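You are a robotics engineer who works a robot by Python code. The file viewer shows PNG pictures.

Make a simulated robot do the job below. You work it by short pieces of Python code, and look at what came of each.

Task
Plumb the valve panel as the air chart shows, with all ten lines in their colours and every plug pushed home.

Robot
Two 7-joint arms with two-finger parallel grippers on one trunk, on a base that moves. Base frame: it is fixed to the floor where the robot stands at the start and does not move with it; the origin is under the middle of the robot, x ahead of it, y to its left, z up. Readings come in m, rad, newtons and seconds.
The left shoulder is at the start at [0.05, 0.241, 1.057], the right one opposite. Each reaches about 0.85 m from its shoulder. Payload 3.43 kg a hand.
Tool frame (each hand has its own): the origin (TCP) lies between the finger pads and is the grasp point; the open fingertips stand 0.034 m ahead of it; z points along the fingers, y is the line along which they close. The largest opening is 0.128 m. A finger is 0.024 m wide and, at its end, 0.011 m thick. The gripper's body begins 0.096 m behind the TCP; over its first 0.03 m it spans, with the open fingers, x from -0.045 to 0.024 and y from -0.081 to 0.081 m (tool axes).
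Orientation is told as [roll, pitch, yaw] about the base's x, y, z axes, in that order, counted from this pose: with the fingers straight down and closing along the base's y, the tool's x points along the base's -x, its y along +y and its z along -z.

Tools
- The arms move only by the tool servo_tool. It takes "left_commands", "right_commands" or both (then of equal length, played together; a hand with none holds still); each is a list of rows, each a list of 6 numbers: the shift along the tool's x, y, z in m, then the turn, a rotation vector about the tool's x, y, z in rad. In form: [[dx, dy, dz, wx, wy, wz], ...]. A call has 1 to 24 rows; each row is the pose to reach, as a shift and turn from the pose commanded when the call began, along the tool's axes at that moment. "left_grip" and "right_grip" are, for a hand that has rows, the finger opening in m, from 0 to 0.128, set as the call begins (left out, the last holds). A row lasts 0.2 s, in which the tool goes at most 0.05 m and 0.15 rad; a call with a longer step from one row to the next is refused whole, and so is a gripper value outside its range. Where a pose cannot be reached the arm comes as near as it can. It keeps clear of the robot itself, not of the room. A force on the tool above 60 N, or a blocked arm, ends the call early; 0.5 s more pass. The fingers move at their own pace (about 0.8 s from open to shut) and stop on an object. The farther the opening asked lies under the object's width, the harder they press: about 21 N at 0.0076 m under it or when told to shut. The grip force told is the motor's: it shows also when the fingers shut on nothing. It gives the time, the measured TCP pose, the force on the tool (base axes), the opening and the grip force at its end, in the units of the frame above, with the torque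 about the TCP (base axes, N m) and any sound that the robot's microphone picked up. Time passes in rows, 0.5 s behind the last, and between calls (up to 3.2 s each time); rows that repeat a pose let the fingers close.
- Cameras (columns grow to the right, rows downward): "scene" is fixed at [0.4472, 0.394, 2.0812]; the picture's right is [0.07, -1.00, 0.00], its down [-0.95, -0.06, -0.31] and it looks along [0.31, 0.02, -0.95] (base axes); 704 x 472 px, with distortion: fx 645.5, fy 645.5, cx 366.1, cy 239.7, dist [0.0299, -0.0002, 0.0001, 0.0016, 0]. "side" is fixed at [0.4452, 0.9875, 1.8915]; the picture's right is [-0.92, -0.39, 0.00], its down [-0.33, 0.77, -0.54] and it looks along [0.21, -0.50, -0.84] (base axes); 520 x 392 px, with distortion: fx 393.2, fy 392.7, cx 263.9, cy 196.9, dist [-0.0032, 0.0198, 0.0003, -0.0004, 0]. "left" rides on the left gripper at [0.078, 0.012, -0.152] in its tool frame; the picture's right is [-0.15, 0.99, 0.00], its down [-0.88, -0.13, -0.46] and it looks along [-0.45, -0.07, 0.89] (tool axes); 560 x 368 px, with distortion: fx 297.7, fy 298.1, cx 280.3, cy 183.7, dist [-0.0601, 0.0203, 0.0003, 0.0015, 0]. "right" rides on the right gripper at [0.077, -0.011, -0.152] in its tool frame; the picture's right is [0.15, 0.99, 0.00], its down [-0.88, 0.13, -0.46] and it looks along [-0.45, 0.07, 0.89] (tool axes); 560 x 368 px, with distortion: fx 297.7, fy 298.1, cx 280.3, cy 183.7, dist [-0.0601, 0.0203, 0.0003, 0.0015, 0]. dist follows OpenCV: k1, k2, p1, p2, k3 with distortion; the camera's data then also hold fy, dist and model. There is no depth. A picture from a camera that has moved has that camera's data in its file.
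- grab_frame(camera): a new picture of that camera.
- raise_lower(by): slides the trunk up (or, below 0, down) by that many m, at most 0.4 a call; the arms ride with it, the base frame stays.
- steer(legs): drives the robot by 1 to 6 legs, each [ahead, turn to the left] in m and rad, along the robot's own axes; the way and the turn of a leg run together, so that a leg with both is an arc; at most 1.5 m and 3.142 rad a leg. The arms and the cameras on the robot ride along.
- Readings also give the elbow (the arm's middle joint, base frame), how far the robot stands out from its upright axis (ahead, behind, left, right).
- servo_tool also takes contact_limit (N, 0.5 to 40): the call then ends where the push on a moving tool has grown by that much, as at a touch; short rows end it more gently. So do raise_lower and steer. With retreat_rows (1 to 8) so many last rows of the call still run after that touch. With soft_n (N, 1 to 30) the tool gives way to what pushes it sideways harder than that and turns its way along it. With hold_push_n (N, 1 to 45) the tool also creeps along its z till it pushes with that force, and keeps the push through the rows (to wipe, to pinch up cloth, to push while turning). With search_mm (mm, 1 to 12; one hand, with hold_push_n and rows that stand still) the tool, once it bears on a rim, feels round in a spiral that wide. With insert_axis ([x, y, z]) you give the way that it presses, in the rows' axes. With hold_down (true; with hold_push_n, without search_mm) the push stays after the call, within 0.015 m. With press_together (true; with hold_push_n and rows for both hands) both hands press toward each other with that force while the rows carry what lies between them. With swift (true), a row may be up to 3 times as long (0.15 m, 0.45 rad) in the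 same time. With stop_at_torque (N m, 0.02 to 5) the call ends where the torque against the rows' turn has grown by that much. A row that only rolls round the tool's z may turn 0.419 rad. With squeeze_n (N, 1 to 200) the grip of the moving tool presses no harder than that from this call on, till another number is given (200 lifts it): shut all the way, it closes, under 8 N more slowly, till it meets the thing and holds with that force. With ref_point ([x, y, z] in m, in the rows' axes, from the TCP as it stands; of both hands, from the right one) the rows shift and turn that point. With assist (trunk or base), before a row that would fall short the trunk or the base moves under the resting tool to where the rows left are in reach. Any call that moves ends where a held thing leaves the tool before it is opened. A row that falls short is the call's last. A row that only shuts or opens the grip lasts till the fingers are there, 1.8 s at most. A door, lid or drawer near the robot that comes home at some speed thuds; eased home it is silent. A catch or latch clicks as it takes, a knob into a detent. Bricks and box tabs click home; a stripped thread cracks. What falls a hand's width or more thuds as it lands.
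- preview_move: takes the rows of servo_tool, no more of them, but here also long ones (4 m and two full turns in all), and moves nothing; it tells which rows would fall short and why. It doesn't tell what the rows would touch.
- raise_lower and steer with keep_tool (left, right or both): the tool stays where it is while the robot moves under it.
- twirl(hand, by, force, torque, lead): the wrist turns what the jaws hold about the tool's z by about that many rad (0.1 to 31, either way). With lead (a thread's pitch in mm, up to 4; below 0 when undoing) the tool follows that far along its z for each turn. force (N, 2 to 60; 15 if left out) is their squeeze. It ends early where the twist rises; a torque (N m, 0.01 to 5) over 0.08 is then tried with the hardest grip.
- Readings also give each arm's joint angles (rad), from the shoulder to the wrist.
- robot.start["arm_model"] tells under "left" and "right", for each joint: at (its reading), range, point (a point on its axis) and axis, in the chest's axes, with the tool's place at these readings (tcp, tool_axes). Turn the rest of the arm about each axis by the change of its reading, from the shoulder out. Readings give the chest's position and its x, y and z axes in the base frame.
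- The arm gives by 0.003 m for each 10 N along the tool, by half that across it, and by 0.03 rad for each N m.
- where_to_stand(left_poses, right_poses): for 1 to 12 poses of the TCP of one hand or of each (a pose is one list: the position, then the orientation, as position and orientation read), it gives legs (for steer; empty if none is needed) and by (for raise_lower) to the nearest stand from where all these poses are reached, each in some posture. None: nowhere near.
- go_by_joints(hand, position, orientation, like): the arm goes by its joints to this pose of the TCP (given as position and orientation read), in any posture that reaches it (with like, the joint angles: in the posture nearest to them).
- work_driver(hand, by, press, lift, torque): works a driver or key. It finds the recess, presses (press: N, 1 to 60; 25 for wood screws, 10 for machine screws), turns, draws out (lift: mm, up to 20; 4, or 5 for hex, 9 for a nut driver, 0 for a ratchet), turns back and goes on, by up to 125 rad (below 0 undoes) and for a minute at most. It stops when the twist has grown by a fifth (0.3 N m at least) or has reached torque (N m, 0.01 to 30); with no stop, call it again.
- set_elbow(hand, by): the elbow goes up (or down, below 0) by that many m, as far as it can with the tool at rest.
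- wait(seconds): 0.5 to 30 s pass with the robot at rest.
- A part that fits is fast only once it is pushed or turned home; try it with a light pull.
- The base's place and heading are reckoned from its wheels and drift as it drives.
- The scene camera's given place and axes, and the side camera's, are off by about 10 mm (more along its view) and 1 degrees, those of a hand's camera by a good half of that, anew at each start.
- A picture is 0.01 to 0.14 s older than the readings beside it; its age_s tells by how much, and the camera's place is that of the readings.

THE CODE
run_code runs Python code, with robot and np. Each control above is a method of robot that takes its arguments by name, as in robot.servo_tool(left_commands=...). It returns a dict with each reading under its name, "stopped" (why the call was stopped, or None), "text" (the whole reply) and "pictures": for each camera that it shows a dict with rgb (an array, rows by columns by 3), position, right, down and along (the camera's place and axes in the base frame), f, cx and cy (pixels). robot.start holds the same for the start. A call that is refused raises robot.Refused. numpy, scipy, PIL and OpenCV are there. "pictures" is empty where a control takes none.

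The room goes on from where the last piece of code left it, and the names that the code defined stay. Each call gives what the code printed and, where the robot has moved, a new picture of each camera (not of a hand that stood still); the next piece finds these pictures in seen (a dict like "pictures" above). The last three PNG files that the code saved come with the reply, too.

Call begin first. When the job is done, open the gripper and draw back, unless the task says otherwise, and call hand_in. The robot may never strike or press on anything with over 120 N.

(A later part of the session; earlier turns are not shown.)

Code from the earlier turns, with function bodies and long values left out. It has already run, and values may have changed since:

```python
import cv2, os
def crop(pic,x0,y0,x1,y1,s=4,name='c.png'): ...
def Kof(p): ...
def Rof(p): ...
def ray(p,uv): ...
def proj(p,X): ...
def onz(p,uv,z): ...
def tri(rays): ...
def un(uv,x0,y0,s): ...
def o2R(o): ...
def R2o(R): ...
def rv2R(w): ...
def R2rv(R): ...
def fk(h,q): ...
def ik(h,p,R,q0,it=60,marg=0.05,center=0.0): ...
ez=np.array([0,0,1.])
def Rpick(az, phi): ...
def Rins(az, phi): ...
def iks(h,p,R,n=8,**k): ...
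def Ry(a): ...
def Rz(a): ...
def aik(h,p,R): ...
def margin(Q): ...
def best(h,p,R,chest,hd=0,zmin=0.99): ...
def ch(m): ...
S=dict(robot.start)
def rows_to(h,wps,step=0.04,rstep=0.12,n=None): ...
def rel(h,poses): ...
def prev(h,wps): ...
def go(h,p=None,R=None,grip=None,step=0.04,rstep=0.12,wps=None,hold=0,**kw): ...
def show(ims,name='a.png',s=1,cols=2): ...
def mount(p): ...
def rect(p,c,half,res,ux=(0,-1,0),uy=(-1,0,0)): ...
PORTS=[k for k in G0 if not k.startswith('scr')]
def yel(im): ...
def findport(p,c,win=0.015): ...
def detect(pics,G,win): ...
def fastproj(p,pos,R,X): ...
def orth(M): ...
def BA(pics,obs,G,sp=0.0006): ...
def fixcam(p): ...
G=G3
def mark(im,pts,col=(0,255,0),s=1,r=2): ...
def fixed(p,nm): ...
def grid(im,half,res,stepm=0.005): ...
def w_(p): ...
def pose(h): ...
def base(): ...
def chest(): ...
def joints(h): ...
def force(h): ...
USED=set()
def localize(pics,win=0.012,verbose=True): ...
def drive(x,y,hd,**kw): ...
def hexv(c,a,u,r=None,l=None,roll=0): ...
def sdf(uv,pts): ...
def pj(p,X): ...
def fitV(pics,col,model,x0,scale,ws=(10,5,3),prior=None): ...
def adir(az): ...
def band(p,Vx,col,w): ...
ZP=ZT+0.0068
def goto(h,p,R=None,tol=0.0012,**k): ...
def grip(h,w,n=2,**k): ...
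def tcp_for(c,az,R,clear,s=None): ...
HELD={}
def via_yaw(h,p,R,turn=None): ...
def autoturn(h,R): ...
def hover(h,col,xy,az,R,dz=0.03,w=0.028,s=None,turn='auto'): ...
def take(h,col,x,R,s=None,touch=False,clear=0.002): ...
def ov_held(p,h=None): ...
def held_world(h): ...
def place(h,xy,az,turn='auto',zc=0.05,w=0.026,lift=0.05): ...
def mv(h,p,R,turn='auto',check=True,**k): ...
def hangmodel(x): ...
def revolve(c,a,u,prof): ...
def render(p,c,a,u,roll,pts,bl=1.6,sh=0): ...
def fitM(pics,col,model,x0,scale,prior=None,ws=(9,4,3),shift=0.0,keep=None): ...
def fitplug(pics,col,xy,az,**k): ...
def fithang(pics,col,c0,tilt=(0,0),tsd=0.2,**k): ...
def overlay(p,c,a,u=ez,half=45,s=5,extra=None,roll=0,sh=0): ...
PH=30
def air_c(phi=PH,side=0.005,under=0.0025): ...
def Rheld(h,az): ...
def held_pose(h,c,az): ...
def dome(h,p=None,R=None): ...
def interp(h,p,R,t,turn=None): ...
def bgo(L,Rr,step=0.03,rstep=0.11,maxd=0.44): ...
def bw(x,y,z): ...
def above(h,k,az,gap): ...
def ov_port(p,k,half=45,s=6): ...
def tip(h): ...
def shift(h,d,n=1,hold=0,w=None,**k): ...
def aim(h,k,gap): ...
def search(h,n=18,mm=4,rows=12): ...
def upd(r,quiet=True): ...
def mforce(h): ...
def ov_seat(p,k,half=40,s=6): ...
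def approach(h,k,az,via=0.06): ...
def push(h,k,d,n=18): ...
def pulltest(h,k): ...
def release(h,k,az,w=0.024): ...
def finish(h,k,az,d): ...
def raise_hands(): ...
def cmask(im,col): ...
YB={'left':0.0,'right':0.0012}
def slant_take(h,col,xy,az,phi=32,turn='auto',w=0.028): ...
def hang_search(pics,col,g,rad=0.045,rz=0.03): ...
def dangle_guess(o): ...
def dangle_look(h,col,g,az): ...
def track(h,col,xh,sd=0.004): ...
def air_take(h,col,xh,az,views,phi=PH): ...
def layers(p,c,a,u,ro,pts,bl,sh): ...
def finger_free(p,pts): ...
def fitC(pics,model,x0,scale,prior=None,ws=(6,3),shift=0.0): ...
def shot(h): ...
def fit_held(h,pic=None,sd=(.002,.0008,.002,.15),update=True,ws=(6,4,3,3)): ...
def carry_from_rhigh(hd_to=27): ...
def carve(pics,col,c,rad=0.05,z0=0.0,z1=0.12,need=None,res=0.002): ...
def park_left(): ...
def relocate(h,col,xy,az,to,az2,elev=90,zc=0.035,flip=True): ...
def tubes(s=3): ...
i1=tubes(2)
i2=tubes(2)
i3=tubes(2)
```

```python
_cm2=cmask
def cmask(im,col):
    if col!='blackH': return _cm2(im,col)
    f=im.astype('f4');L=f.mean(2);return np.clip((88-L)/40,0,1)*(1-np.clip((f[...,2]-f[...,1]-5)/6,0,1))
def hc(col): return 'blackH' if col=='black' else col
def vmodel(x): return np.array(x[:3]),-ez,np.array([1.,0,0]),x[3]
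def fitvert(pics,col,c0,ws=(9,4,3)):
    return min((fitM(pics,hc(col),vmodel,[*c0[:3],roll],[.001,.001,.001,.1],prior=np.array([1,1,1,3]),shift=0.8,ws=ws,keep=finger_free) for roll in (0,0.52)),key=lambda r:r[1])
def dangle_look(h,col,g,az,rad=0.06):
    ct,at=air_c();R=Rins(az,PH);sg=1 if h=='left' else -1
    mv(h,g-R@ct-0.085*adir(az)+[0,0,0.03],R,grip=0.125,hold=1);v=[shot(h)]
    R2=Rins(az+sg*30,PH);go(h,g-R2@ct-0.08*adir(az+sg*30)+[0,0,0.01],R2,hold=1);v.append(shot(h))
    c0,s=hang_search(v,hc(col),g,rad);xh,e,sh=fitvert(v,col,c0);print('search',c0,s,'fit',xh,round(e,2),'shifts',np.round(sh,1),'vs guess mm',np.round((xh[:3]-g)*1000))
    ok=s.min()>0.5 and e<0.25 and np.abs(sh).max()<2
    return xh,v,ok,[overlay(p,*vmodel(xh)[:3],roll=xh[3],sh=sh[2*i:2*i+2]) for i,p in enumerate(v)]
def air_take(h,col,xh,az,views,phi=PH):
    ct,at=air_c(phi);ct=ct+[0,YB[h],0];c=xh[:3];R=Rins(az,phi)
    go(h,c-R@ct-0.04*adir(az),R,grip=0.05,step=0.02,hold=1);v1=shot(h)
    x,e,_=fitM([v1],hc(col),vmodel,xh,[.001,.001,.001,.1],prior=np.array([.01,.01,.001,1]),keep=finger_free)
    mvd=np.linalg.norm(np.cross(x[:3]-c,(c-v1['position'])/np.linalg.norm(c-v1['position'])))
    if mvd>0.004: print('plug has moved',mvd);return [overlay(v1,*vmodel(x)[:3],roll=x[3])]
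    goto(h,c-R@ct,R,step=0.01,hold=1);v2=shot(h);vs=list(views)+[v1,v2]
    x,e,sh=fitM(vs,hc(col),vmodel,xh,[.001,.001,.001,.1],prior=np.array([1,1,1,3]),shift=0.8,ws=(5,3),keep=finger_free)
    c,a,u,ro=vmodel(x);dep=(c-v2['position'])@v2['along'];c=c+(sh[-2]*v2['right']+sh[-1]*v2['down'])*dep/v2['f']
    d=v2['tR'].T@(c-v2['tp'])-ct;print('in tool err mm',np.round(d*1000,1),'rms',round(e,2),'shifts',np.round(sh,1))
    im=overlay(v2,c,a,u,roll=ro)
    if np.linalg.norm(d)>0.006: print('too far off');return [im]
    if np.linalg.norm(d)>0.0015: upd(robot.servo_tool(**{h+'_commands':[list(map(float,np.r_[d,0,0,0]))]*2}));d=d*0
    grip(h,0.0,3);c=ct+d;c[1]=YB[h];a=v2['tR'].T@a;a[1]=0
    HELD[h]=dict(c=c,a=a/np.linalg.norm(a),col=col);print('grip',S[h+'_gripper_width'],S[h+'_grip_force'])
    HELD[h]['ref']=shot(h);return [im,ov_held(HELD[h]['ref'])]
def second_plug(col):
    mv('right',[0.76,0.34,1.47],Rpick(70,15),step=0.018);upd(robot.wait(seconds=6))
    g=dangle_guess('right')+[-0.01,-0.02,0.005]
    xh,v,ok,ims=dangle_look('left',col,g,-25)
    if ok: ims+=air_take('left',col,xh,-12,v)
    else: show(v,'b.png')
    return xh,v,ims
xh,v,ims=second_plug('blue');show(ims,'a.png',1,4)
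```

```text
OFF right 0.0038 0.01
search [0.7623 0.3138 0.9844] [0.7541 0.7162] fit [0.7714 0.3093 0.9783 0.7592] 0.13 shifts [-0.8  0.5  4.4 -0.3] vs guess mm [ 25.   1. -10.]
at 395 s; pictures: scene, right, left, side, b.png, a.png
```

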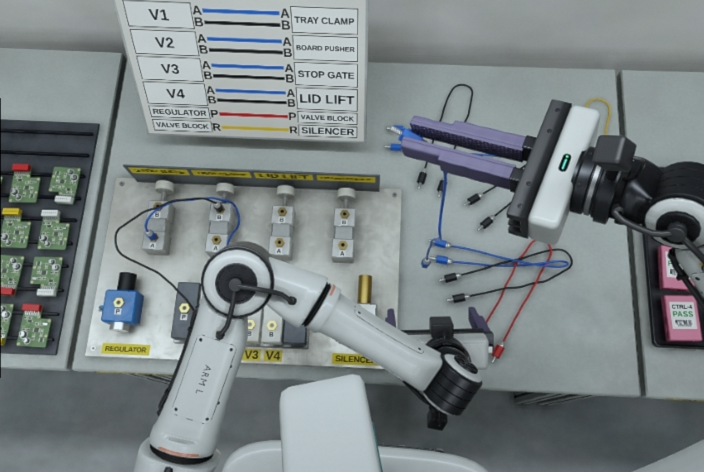

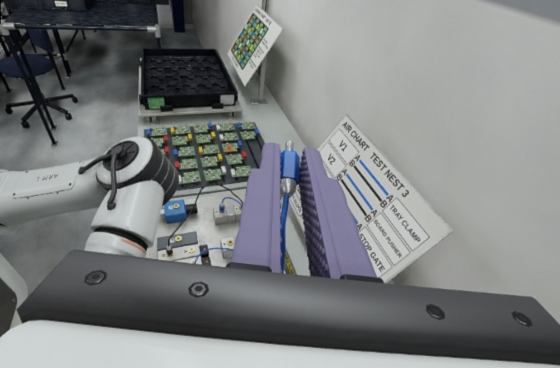

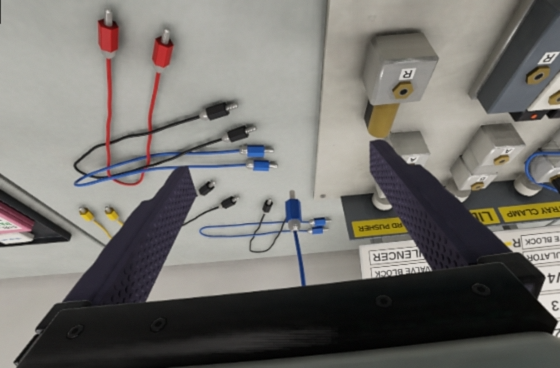

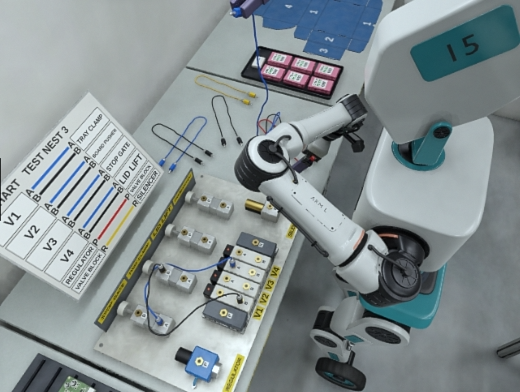

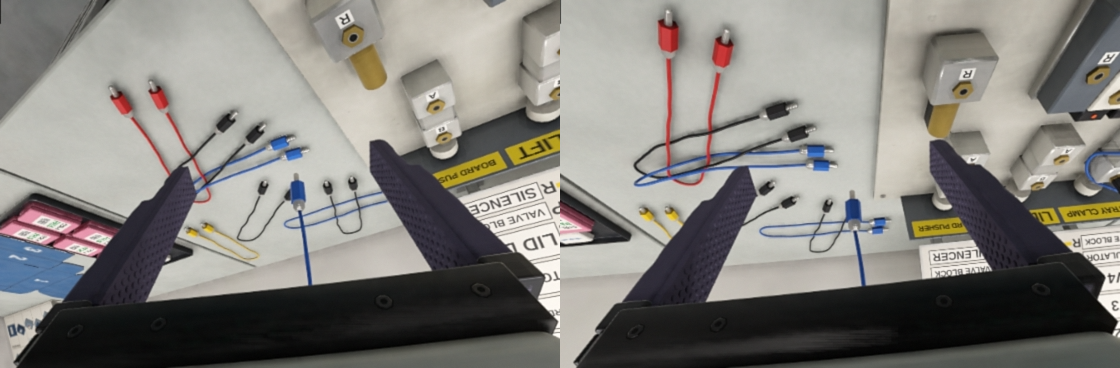

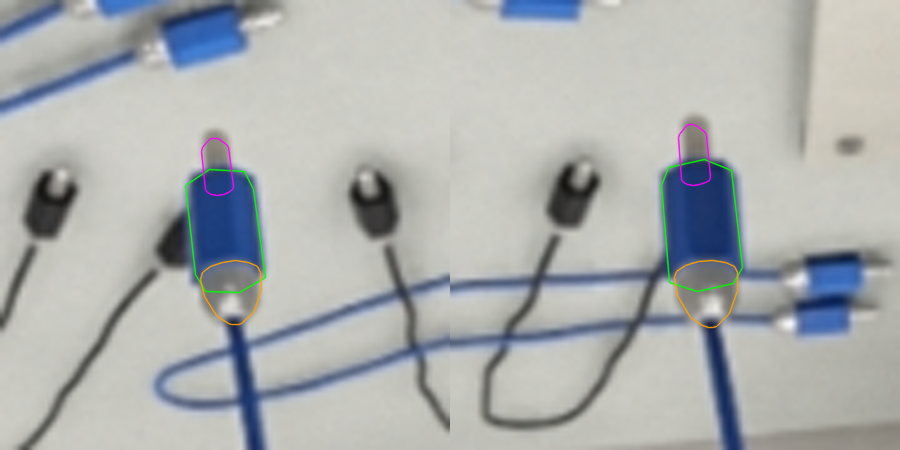

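```python
def fit2d(p,col,c,ws=(6,3),rolls=(0,0.52)):
    "centre of a plumb plug in one view, depth held"
    M=lambda x:(c+x[0]*p['right']+x[1]*p['down'],-ez,np.array([1.,0,0]),x[2])
    x,e,_=min((fitM([p],hc(col),M,[0,0,r],[.001,.001,.1],prior=np.array([1,1,3]),ws=ws,keep=finger_free) for r in rolls),key=lambda r:r[1])
    return M(x)[0],x[2],e
def fitvert(pics,col,c0):
    c=np.array(c0[:3])
    for it in range(2):
        F=[fit2d(p,col,c,(6,3) if it==0 else (3,)) for p in pics]
        c,err=tri([(p['position'],(f[0]-p['position'])/np.linalg.norm(f[0]-p['position'])) for p,f in zip(pics,F)])
    return np.r_[c,F[-1][1]],max(f[2] for f in F),np.array(err),F
def ov_v(p,f): return overlay(p,f[0],-ez,np.array([1.,0,0]),roll=f[1])
def dangle_look(h,col,g,az,rad=0.06):
    ct,at=air_c();R=Rins(az,PH);sg=1 if h=='left' else -1
    mv(h,g-R@ct-0.085*adir(az)+[0,0,0.03],R,grip=0.125,hold=1);v=[shot(h)]
    R2=Rins(az+sg*35,PH);go(h,g-R2@ct-0.08*adir(az+sg*35)+[0,0,0.01],R2,hold=1);v.append(shot(h))
    c0,s=hang_search(v,hc(col),g,rad);xh,e,err,F=fitvert(v,col,c0);print('search',c0,s,'fit',xh,round(e,2),'ray err mm',np.round(err*1000,1),'vs guess mm',np.round((xh[:3]-g)*1000))
    ok=s.min()>0.45 and e<0.25 and err.max()<0.0015
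    return xh,v,ok,[ov_v(p,f) for p,f in zip(v,F)]
def air_take(h,col,xh,az,views,phi=PH):
    ct,at=air_c(phi);ct=ct+[0,YB[h],0];c=xh[:3];R=Rins(az,phi)
    go(h,c-R@ct-0.04*adir(az),R,grip=0.05,step=0.02,hold=1);v1=shot(h);f=fit2d(v1,col,c,(9,5,3))
    if np.linalg.norm(f[0]-c)>0.004: print('plug has moved',f[0]-c);return [ov_v(v1,f)]
    goto(h,c-R@ct,R,step=0.01,hold=1);v2=shot(h);x,e,err,F=fitvert(list(views)+[v1,v2],col,c)
    d=v2['tR'].T@(F[-1][0]-v2['tp'])-ct;print('in tool err mm',np.round(d*1000,1),'rms',round(e,2),'ray err',np.round(err*1000,1));im=ov_v(v2,F[-1])
    if np.linalg.norm(d)>0.006: print('too far off');return [im]
    if np.linalg.norm(d)>0.0015: upd(robot.servo_tool(**{h+'_commands':[list(map(float,np.r_[d,0,0,0]))]*2}));d=d*0
    grip(h,0.0,3);c=ct+d;c[1]=YB[h];a=v2['tR'].T@(-ez);a[1]=0
    HELD[h]=dict(c=c,a=a/np.linalg.norm(a),col=col);print('grip',S[h+'_gripper_width'],S[h+'_grip_force'])
    HELD[h]['ref']=shot(h);return [im,ov_held(HELD[h]['ref'])]
xh,e,err,F=fitvert(v,'blue',[0.7623,0.3138,0.9844]);print(xh,e,err)
ims=[ov_v(p,f) for p,f in zip(v,F)]+air_take('left','blue',xh,-12,v);show(ims,'a.png',1,4)
```

```text
[0.7609 0.3131 0.9848 0.3769] 0.1164080025079506 [0.0008 0.0008]
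in tool err mm [-1.4  2.2  3.3] rms 0.12 ray err [1.5 0.8 0.6 1.4]
grip 0.0147 21.1
at 400 s; pictures: scene, left, side, a.png
```

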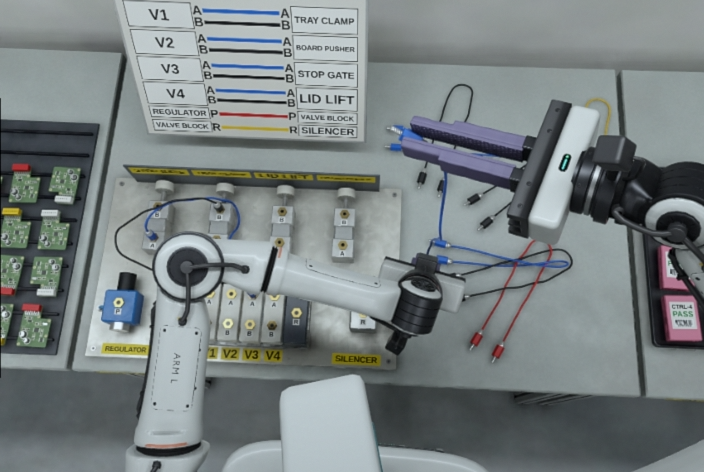

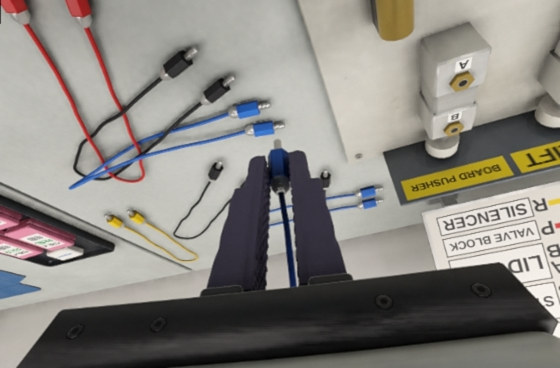

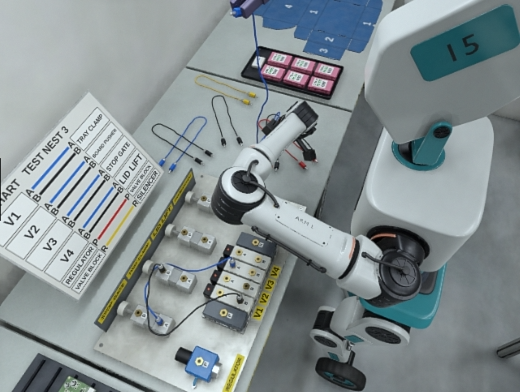

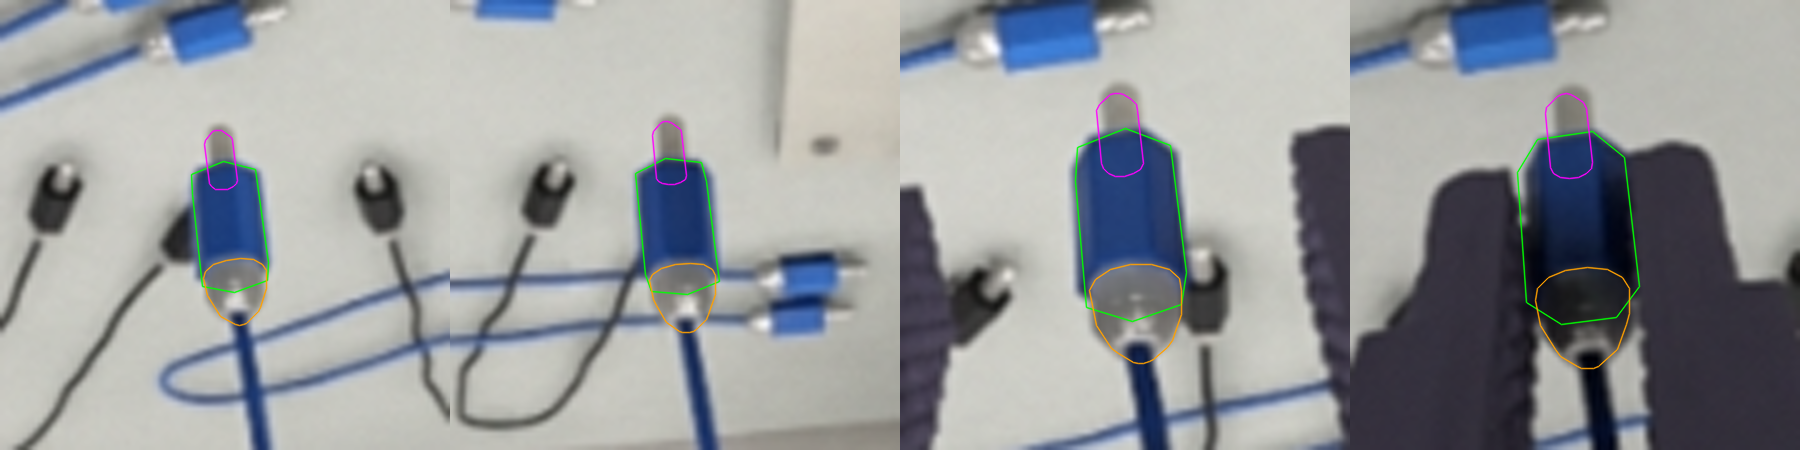

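```python
HELD['left']['c']=HELD['left']['c']+[0.0007,0.0005,0]
carry_from_rhigh()
ims=[fit_held('left',update=False),fit_held('right',update=False)]
bgo(held_pose('left',[0.72,0.95,1.14],20),above('right','C2A',25,0.12))
go('right',*above('right','C2A',25,0.04),step=0.02);show(ims,'a.png')
```

```text
[ 2.183  0.649 -1.557  1.951 -1.487  1.656 -1.765] [ 2.344  0.874 -1.686  2.14  -1.398  1.457 -2.042]
base [ 0.3092  0.3978 26.8212]
localize ['C3A', 'V1A', 'C3A', 'C4B', 'V4A', 'V2B', 'V3B'] corr [ 0.0004 -0.      0.0075] res mm 1.18 base [ 0.3097  0.3978 27.2496]
held left c mm [ 3.4  0.5 28.7] phi 27.6 change [-0.7 -0.  -0.5] -2.1 rms 0.179
held right c mm [-5.5  1.  33. ] phi 30.9 change [-0.5 -0.2  0.4] -1.3 rms 0.158
at 415 s; pictures: scene, right, left, side, a.png
```

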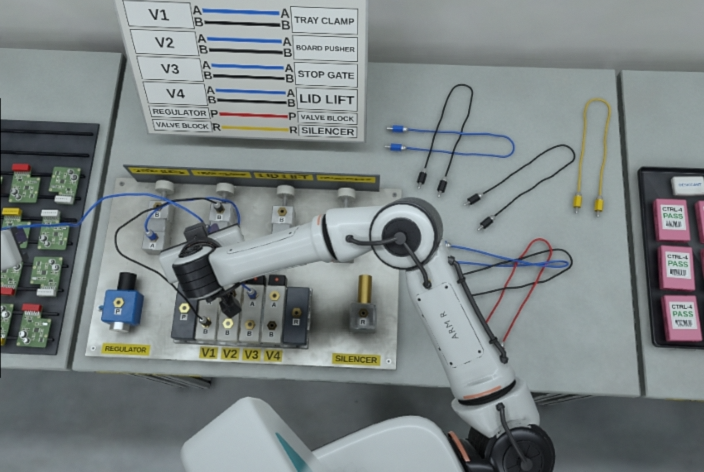

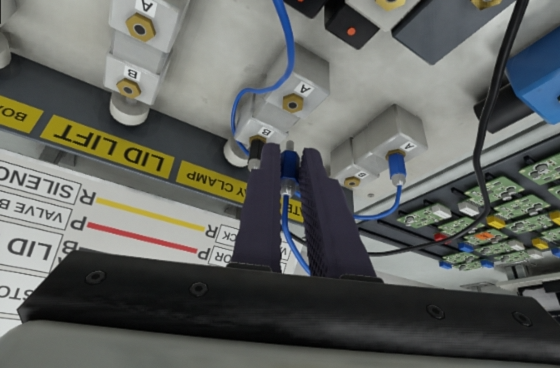

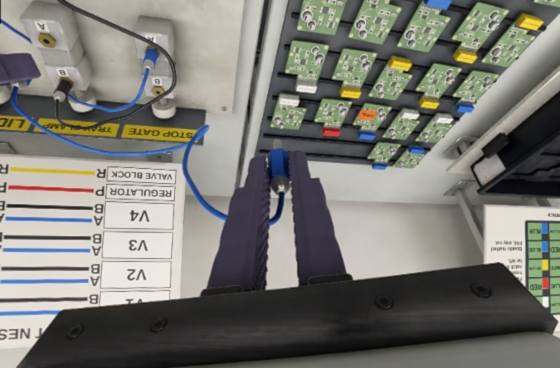

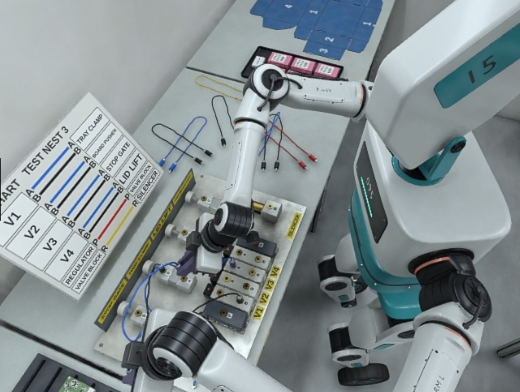

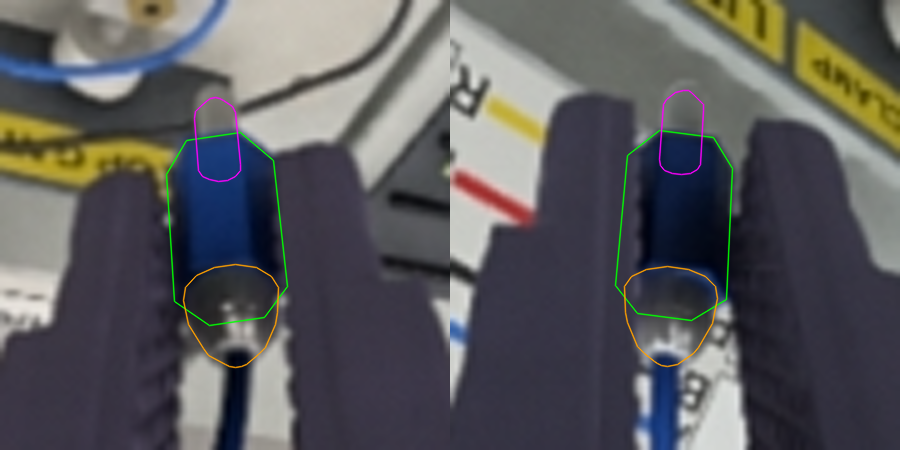

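```python
def approach2(h,k,az):
    go(h,*above(h,k,az,0.012),step=0.01,hold=1)
    d,pic,f=aim(h,k,0.008);shift(h,d,2,1)
    d,pic,f=aim(h,k,0.003);return d,pic,f
d,pic,f=approach2('right','C2A',25);show([ov_port(pic,'C2A')],'a.png')
```

```text
aim C2A score 0.91 port dev [-1.1 -0.5] move mm [-0.4 -0.4 -2. ]
aim C2A score 0.88 port dev [ 0.1 -0.3] move mm [ 1.1  0.7 -5.8]
at 417 s; pictures: scene, right, side, a.png
```

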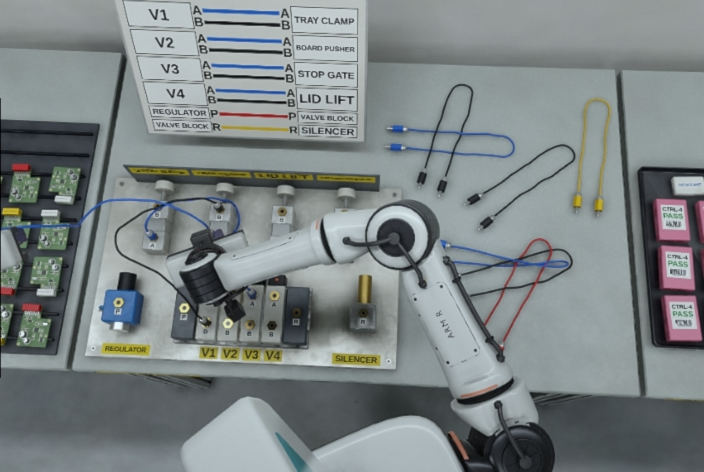

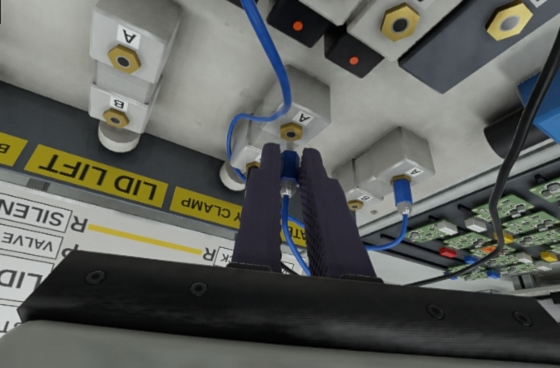

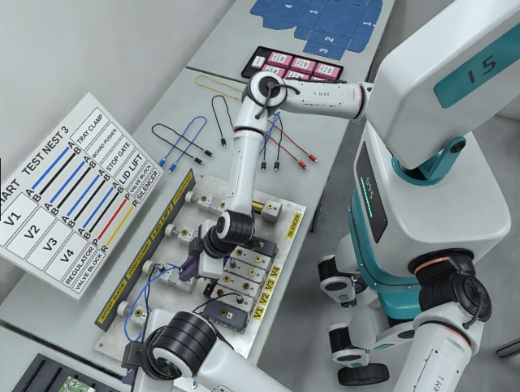

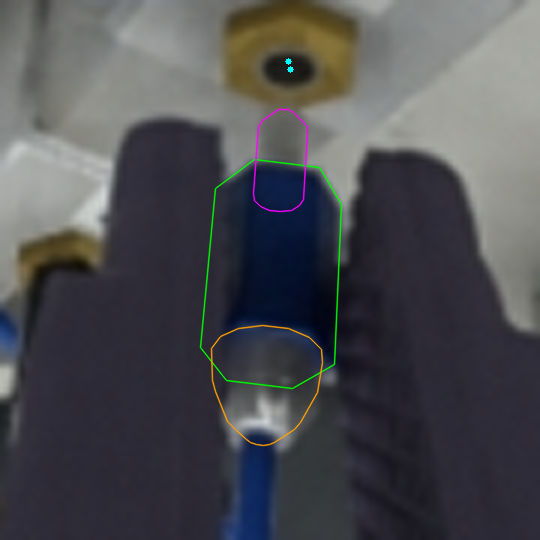

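```python
def release(h,k,az,w=0.024):
    grip(h,w,2);HELD.pop(h);USED.add(k);p,R=pose(h)
    go(h,p-0.03*R[:,2],step=0.01);pic=shot(h)
    go(h,p-0.12*R[:,2]-0.01*adir(az),step=0.02);return ov_seat(pic,k)
def park_right():
    p=pose('right')[0];go('right',[p[0]-0.01,p[1]-0.02,max(p[2]+0.04,1.12)]);mv('right',[0.74,0.30,1.16],Rins(5,10))
show(finish('right','C2A',25,d),'a.png')
if 'right' not in HELD:
    park_right();mv('left',*above('left','V1A',5,0.13),step=0.025);go('left',*above('left','V1A',5,0.04),step=0.02)
```

```text
STOP: stopped in row 12 (right hand): it sank and bears again, or is held from two sides; the commanded pose is now 
NOTE: the right tool went since the first touch: [-0.0015, -0.0005, -0.0098]
NOTE: heard: snap
depth [  0.7   0.6 -12.9] F [-0.8043  0.4931  1.3   ] snap True
pull -5.6 rise mm 0.0
C2A DONE
OFF right 0.0037 0.006
at 434 s; pictures: scene, right, left, side, a.png
```

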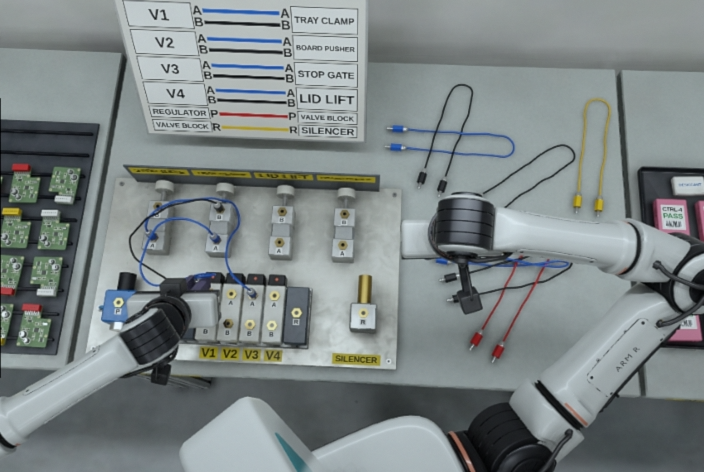

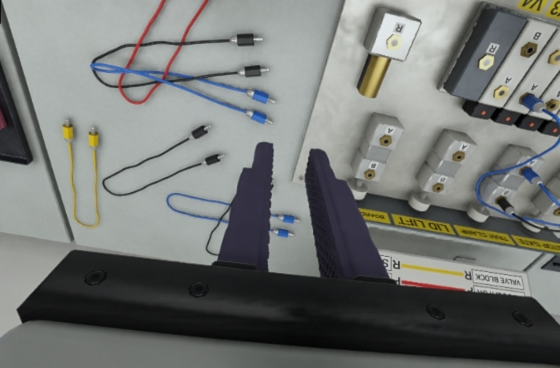

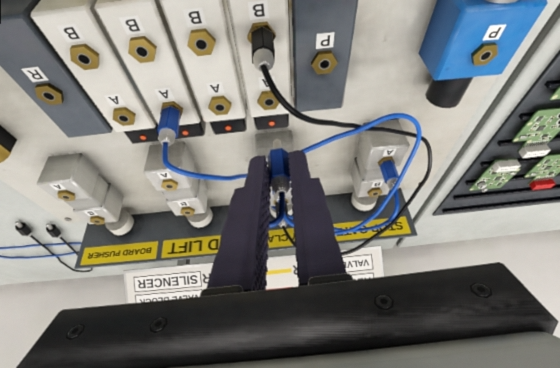

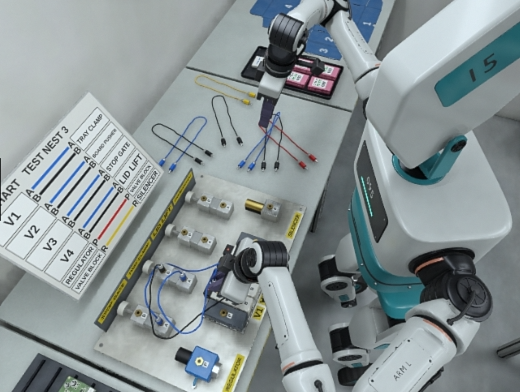

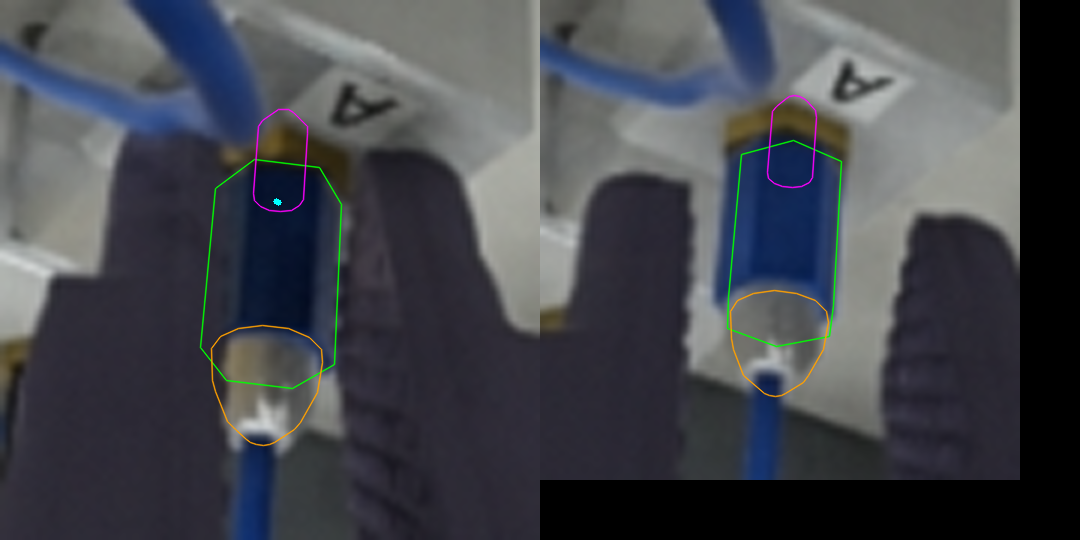

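```python
d,pic,f=approach2('left','V1A',5);show([ov_port(pic,'V1A')],'a.png')
```

```text
aim V1A score None port dev [0. 0.] move mm [-0.1  0.5 -2.4]
aim V1A score None port dev [0. 0.] move mm [ 0.7 -0.9 -5.2]
at 436 s; pictures: scene, left, side, a.png
```

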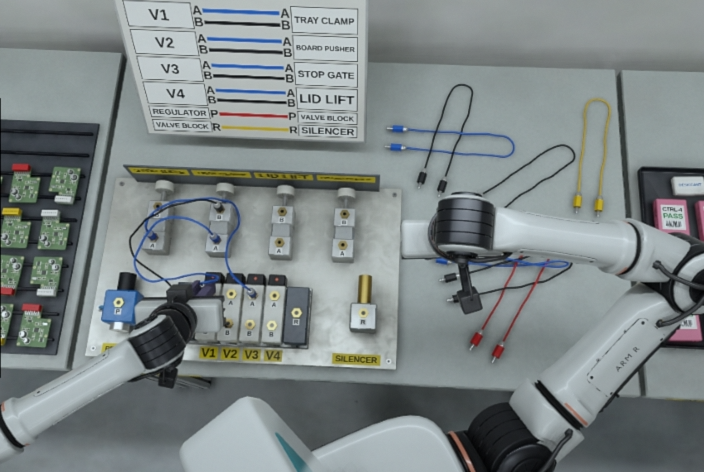

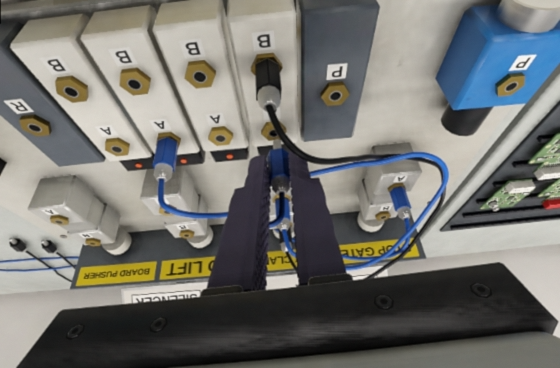

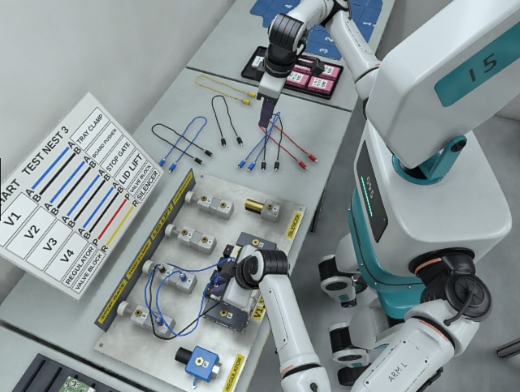

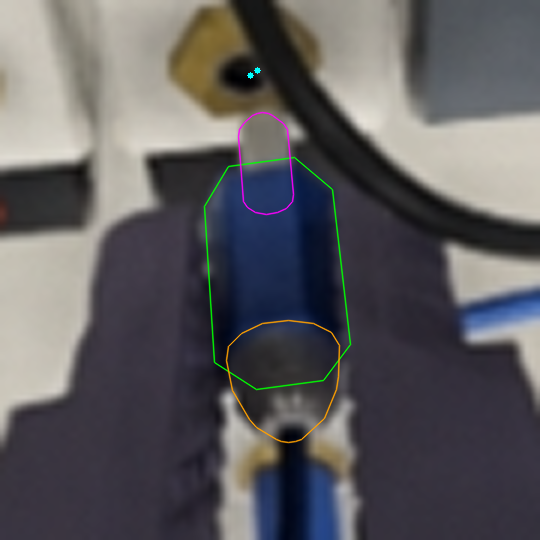

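```python
def aim(h,k,gap):
    pic=shot(h);f=findport(pic,G[k],0.007);t=tip(h);devs=[];ws=[]
    if f and f[2]>0.8: devs.append(f[1]-G[k]);ws.append(3.)
    for j in PORTS:
        if j!=k and j not in USED and np.linalg.norm(G[j]-G[k])<0.13:
            g=findport(pic,G[j],0.007)
            if g and g[2]>0.8: devs.append(g[1]-G[j]);ws.append(1. if np.linalg.norm(G[j]-G[k])<0.07 else 0.4)
    dev=np.average(devs,0,ws) if devs else np.zeros(3)
    d=G[k]+dev+[0,0,gap]-t;print('aim',k,'score',None if f is None else round(float(f[2]),2),'n',len(devs),'dev',np.round(dev[:2]*1000,1),'move mm',np.round(d*1000,1))
    return d,pic,f
d,pic,f=aim('left','V1A',0.003)
show(finish('left','V1A',5,d),'a.png')
```

```text
aim V1A score None n 5 dev [-0.3 -0.7] move mm [ 0.4 -1.6 -5.2]
STOP: stopped in row 12 (left hand): it sank and bears again, or is held from two sides; the commanded pose is now t
NOTE: the left tool went since the first touch: [-0.0017, 0.0007, -0.0125]
NOTE: heard: snap
depth [ -2.2  -0.5 -11.2] F [-2.2068  0.7811  2.3   ] snap True
pull -4.8 rise mm 0.1
V1A DONE
at 447 s; pictures: scene, left, side, a.png
```

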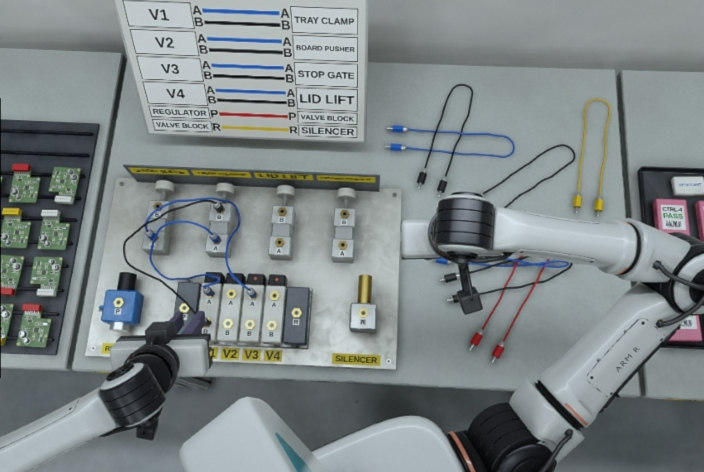

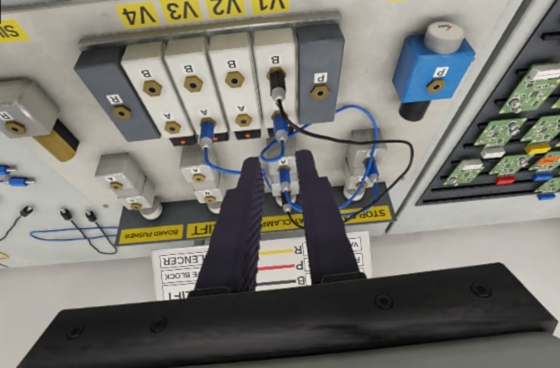

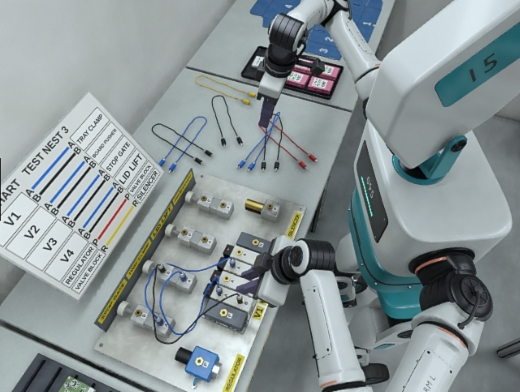

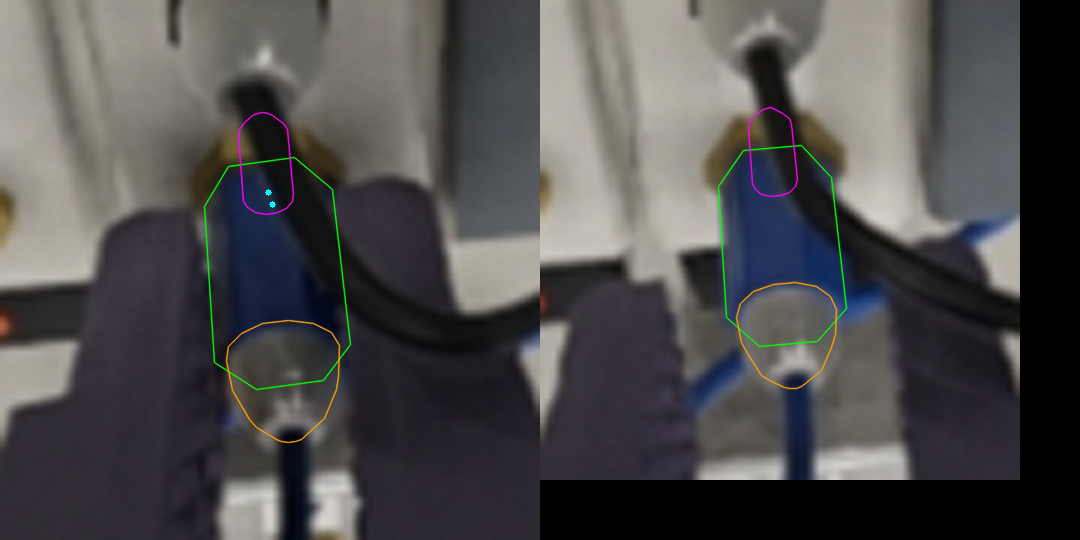

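```python
def to_tubes():
    hd=base()[2]
    for h in ('left','right'):
        p,R=pose(h)
        if p[2]<1.12: go(h,[p[0],p[1],1.12])
    bgo((bw(0.42,0.30,1.18),Rins(hd,10)),(bw(0.36,-0.46,1.16),Rins(hd-60,0)),step=0.04)
    drive(0.31,0.40,0);localize([shot('left')],0.014)
def survey(name='a.png'):
    global SCN
    SCN=fixed(shot('scene'),'scene');im=rect(SCN,[0.9,0.15,ZP],(0.3,0.35),0.0006)
    for v in np.arange(0.6,1.25,0.1):
        j=int((1.25-v)/0.0006);cv2.putText(im,'%.1f'%v,(2,j+5),0,0.55,(255,0,255),2);im[j,35:50]=(255,0,255)
    for v in np.arange(-0.1,0.45,0.1):
        i=int((0.45-v)/0.0006);cv2.putText(im,'%.1f'%v,(i-12,14),0,0.55,(255,0,255),2);im[18:34,i]=(255,0,255)
    show([im],name)
def sxy(u,v): return np.array([1.25-v*0.0006,0.45-u*0.0006])
to_tubes();survey()
```

```text
base [0.3073 0.4008 0.8362]
localize ['P', 'V2A', 'V4A', 'V3B', 'V4B', 'R'] corr [-0.0006  0.0022 -0.0121] res mm 0.57 base [0.3067 0.403  0.1411]
at 452 s; pictures: scene, right, left, side, a.png
```

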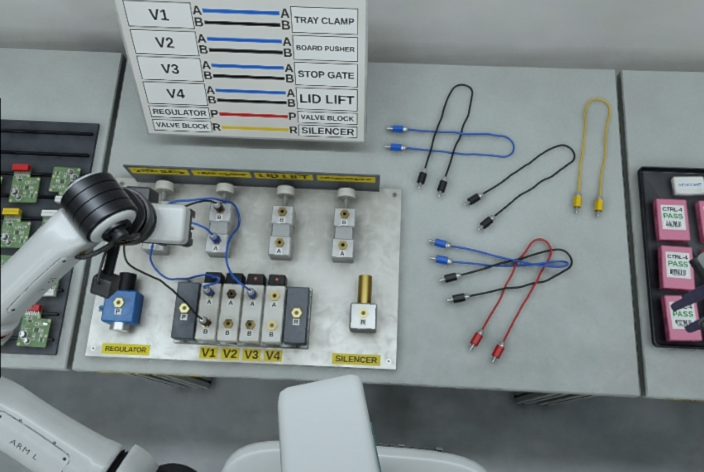

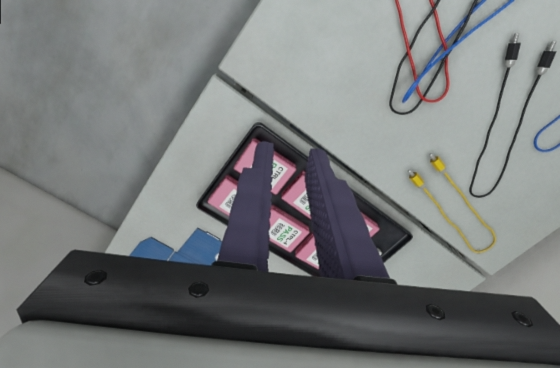

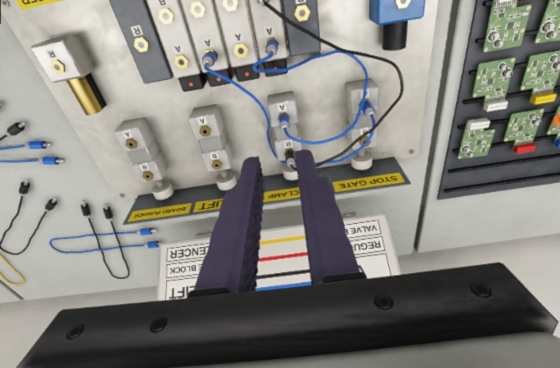

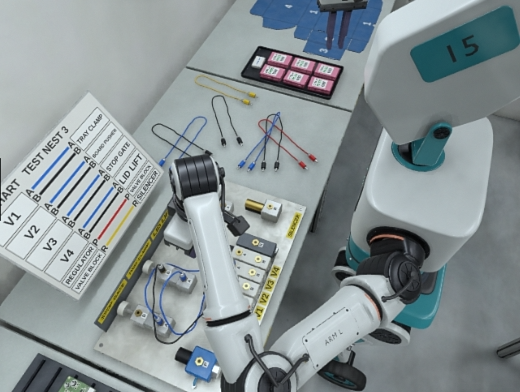

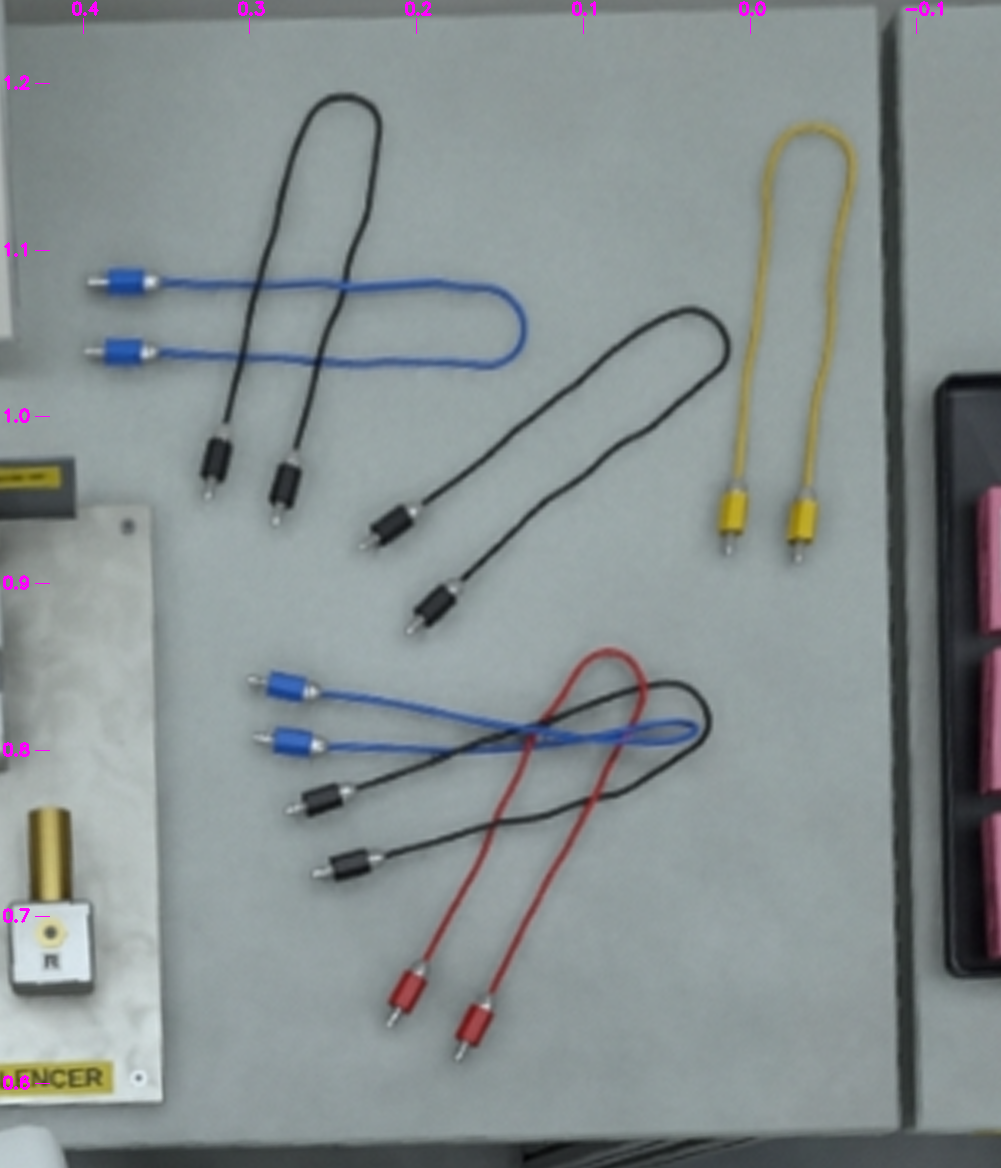

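```python
for hd in (0,15,30):
  for xy,az in [((0.888,0.189),137),((0.80,0.19),150),((0.731,0.24),105),((0.838,0.278),78)]:
    print(hd,xy,[round(float(best('right',tcp_for(xy,az,Rpick(az,ph),0.001,-0.003),Rpick(az,ph),chest(),hd,1.0)[0]),2) for ph in (32,38)],end=' | ')
  print()
```

```text
0 (0.888, 0.189) [-1.0, -1.0] | 0 (0.8, 0.19) [-1.0, -1.0] | 0 (0.731, 0.24) [0.82, 0.84] | 0 (0.838, 0.278) [1.04, 1.0] | 
15 (0.888, 0.189) [-1.0, -1.0] | 15 (0.8, 0.19) [-1.0, 0.17] | 15 (0.731, 0.24) [0.85, 0.76] | 15 (0.838, 0.278) [0.8, 0.75] | 
30 (0.888, 0.189) [-1.0, -1.0] | 30 (0.8, 0.19) [0.17, 0.27] | 30 (0.731, 0.24) [0.72, 0.63] | 30 (0.838, 0.278) [0.66, 0.6] |
at 452 s; pictures: none, as the robot has not moved
```

```python
x0,e=fitplug(SCN,'blue',sxy(288,685),79,ws=(4,3));print(x0,e)
ims=slant_take('right','blue',x0[:2],x0[2],w=0.025);show(ims,'a.png',1,3);print(joints('right'))
```

```text
[ 0.8381  0.2789 78.9895] 0.08587917092676342
plug [ 0.8387  0.2796 78.6608] rms 0.08 moved mm [0.6 0.7]
STOP: stopped in row 9 (right hand): the force on the tool changed by as much as was asked; the commanded pose now l
touch dz mm -0.8
in tool [-0.0049  0.001   0.0329] [0.5327 0.0094 0.8463] rms 0.07 s mm -2.8
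grip 0.0145 21.1
[ 1.484  0.948 -1.909  1.525 -0.417  0.696 -1.564]
at 462 s; pictures: scene, right, side, a.png
```

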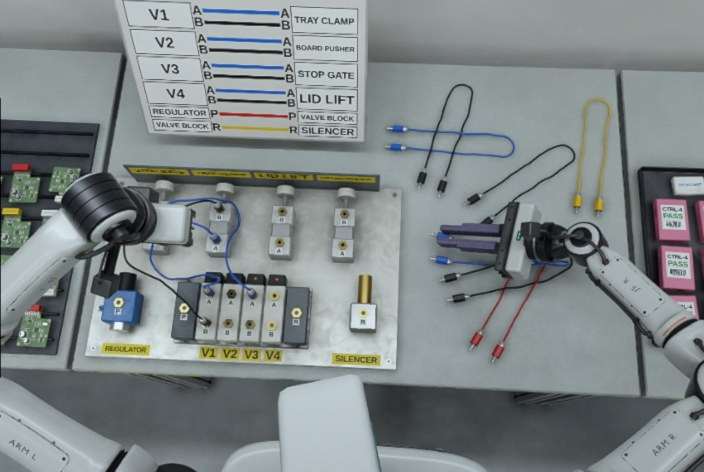

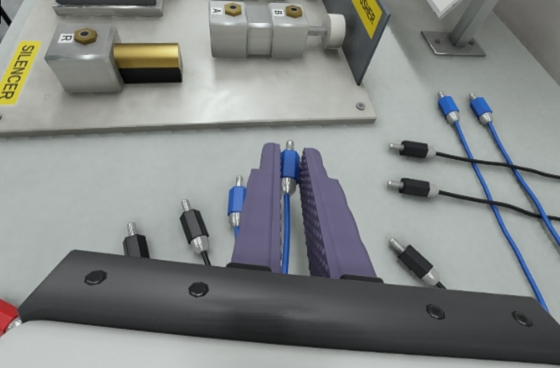

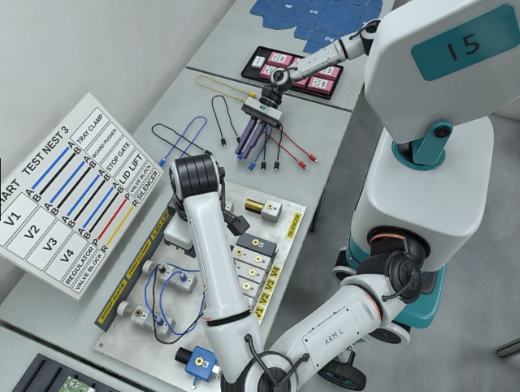

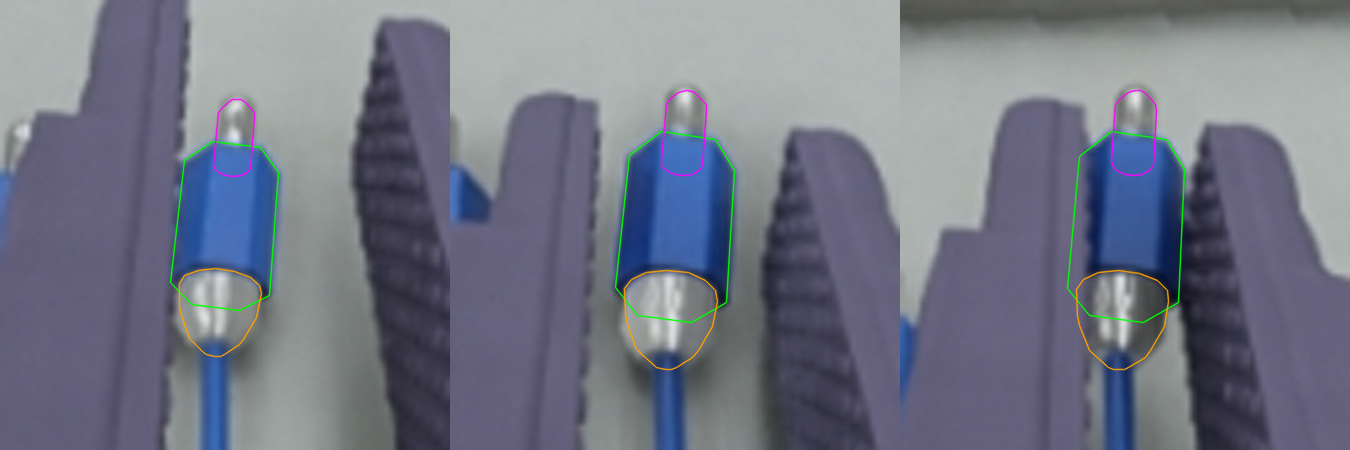

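```python
mv('right',[0.83,0.17,1.08],Rpick(70,28),step=0.02);i1=tubes(1.6)
mv('right',[0.81,0.02,1.24],Rpick(45,20),step=0.02);i2=tubes(1.6)
mv('right',[0.80,0.01,1.34],Rpick(40,15),step=0.012);i3=tubes(1.6)
mv('right',[0.80,0.06,1.47],Rpick(40,15),step=0.01);i4=tubes(1.6)
show([i1,i2,i3,i4],'a.png',1,4)
```

```text
at 472 s; pictures: scene, right, side, a.png
```

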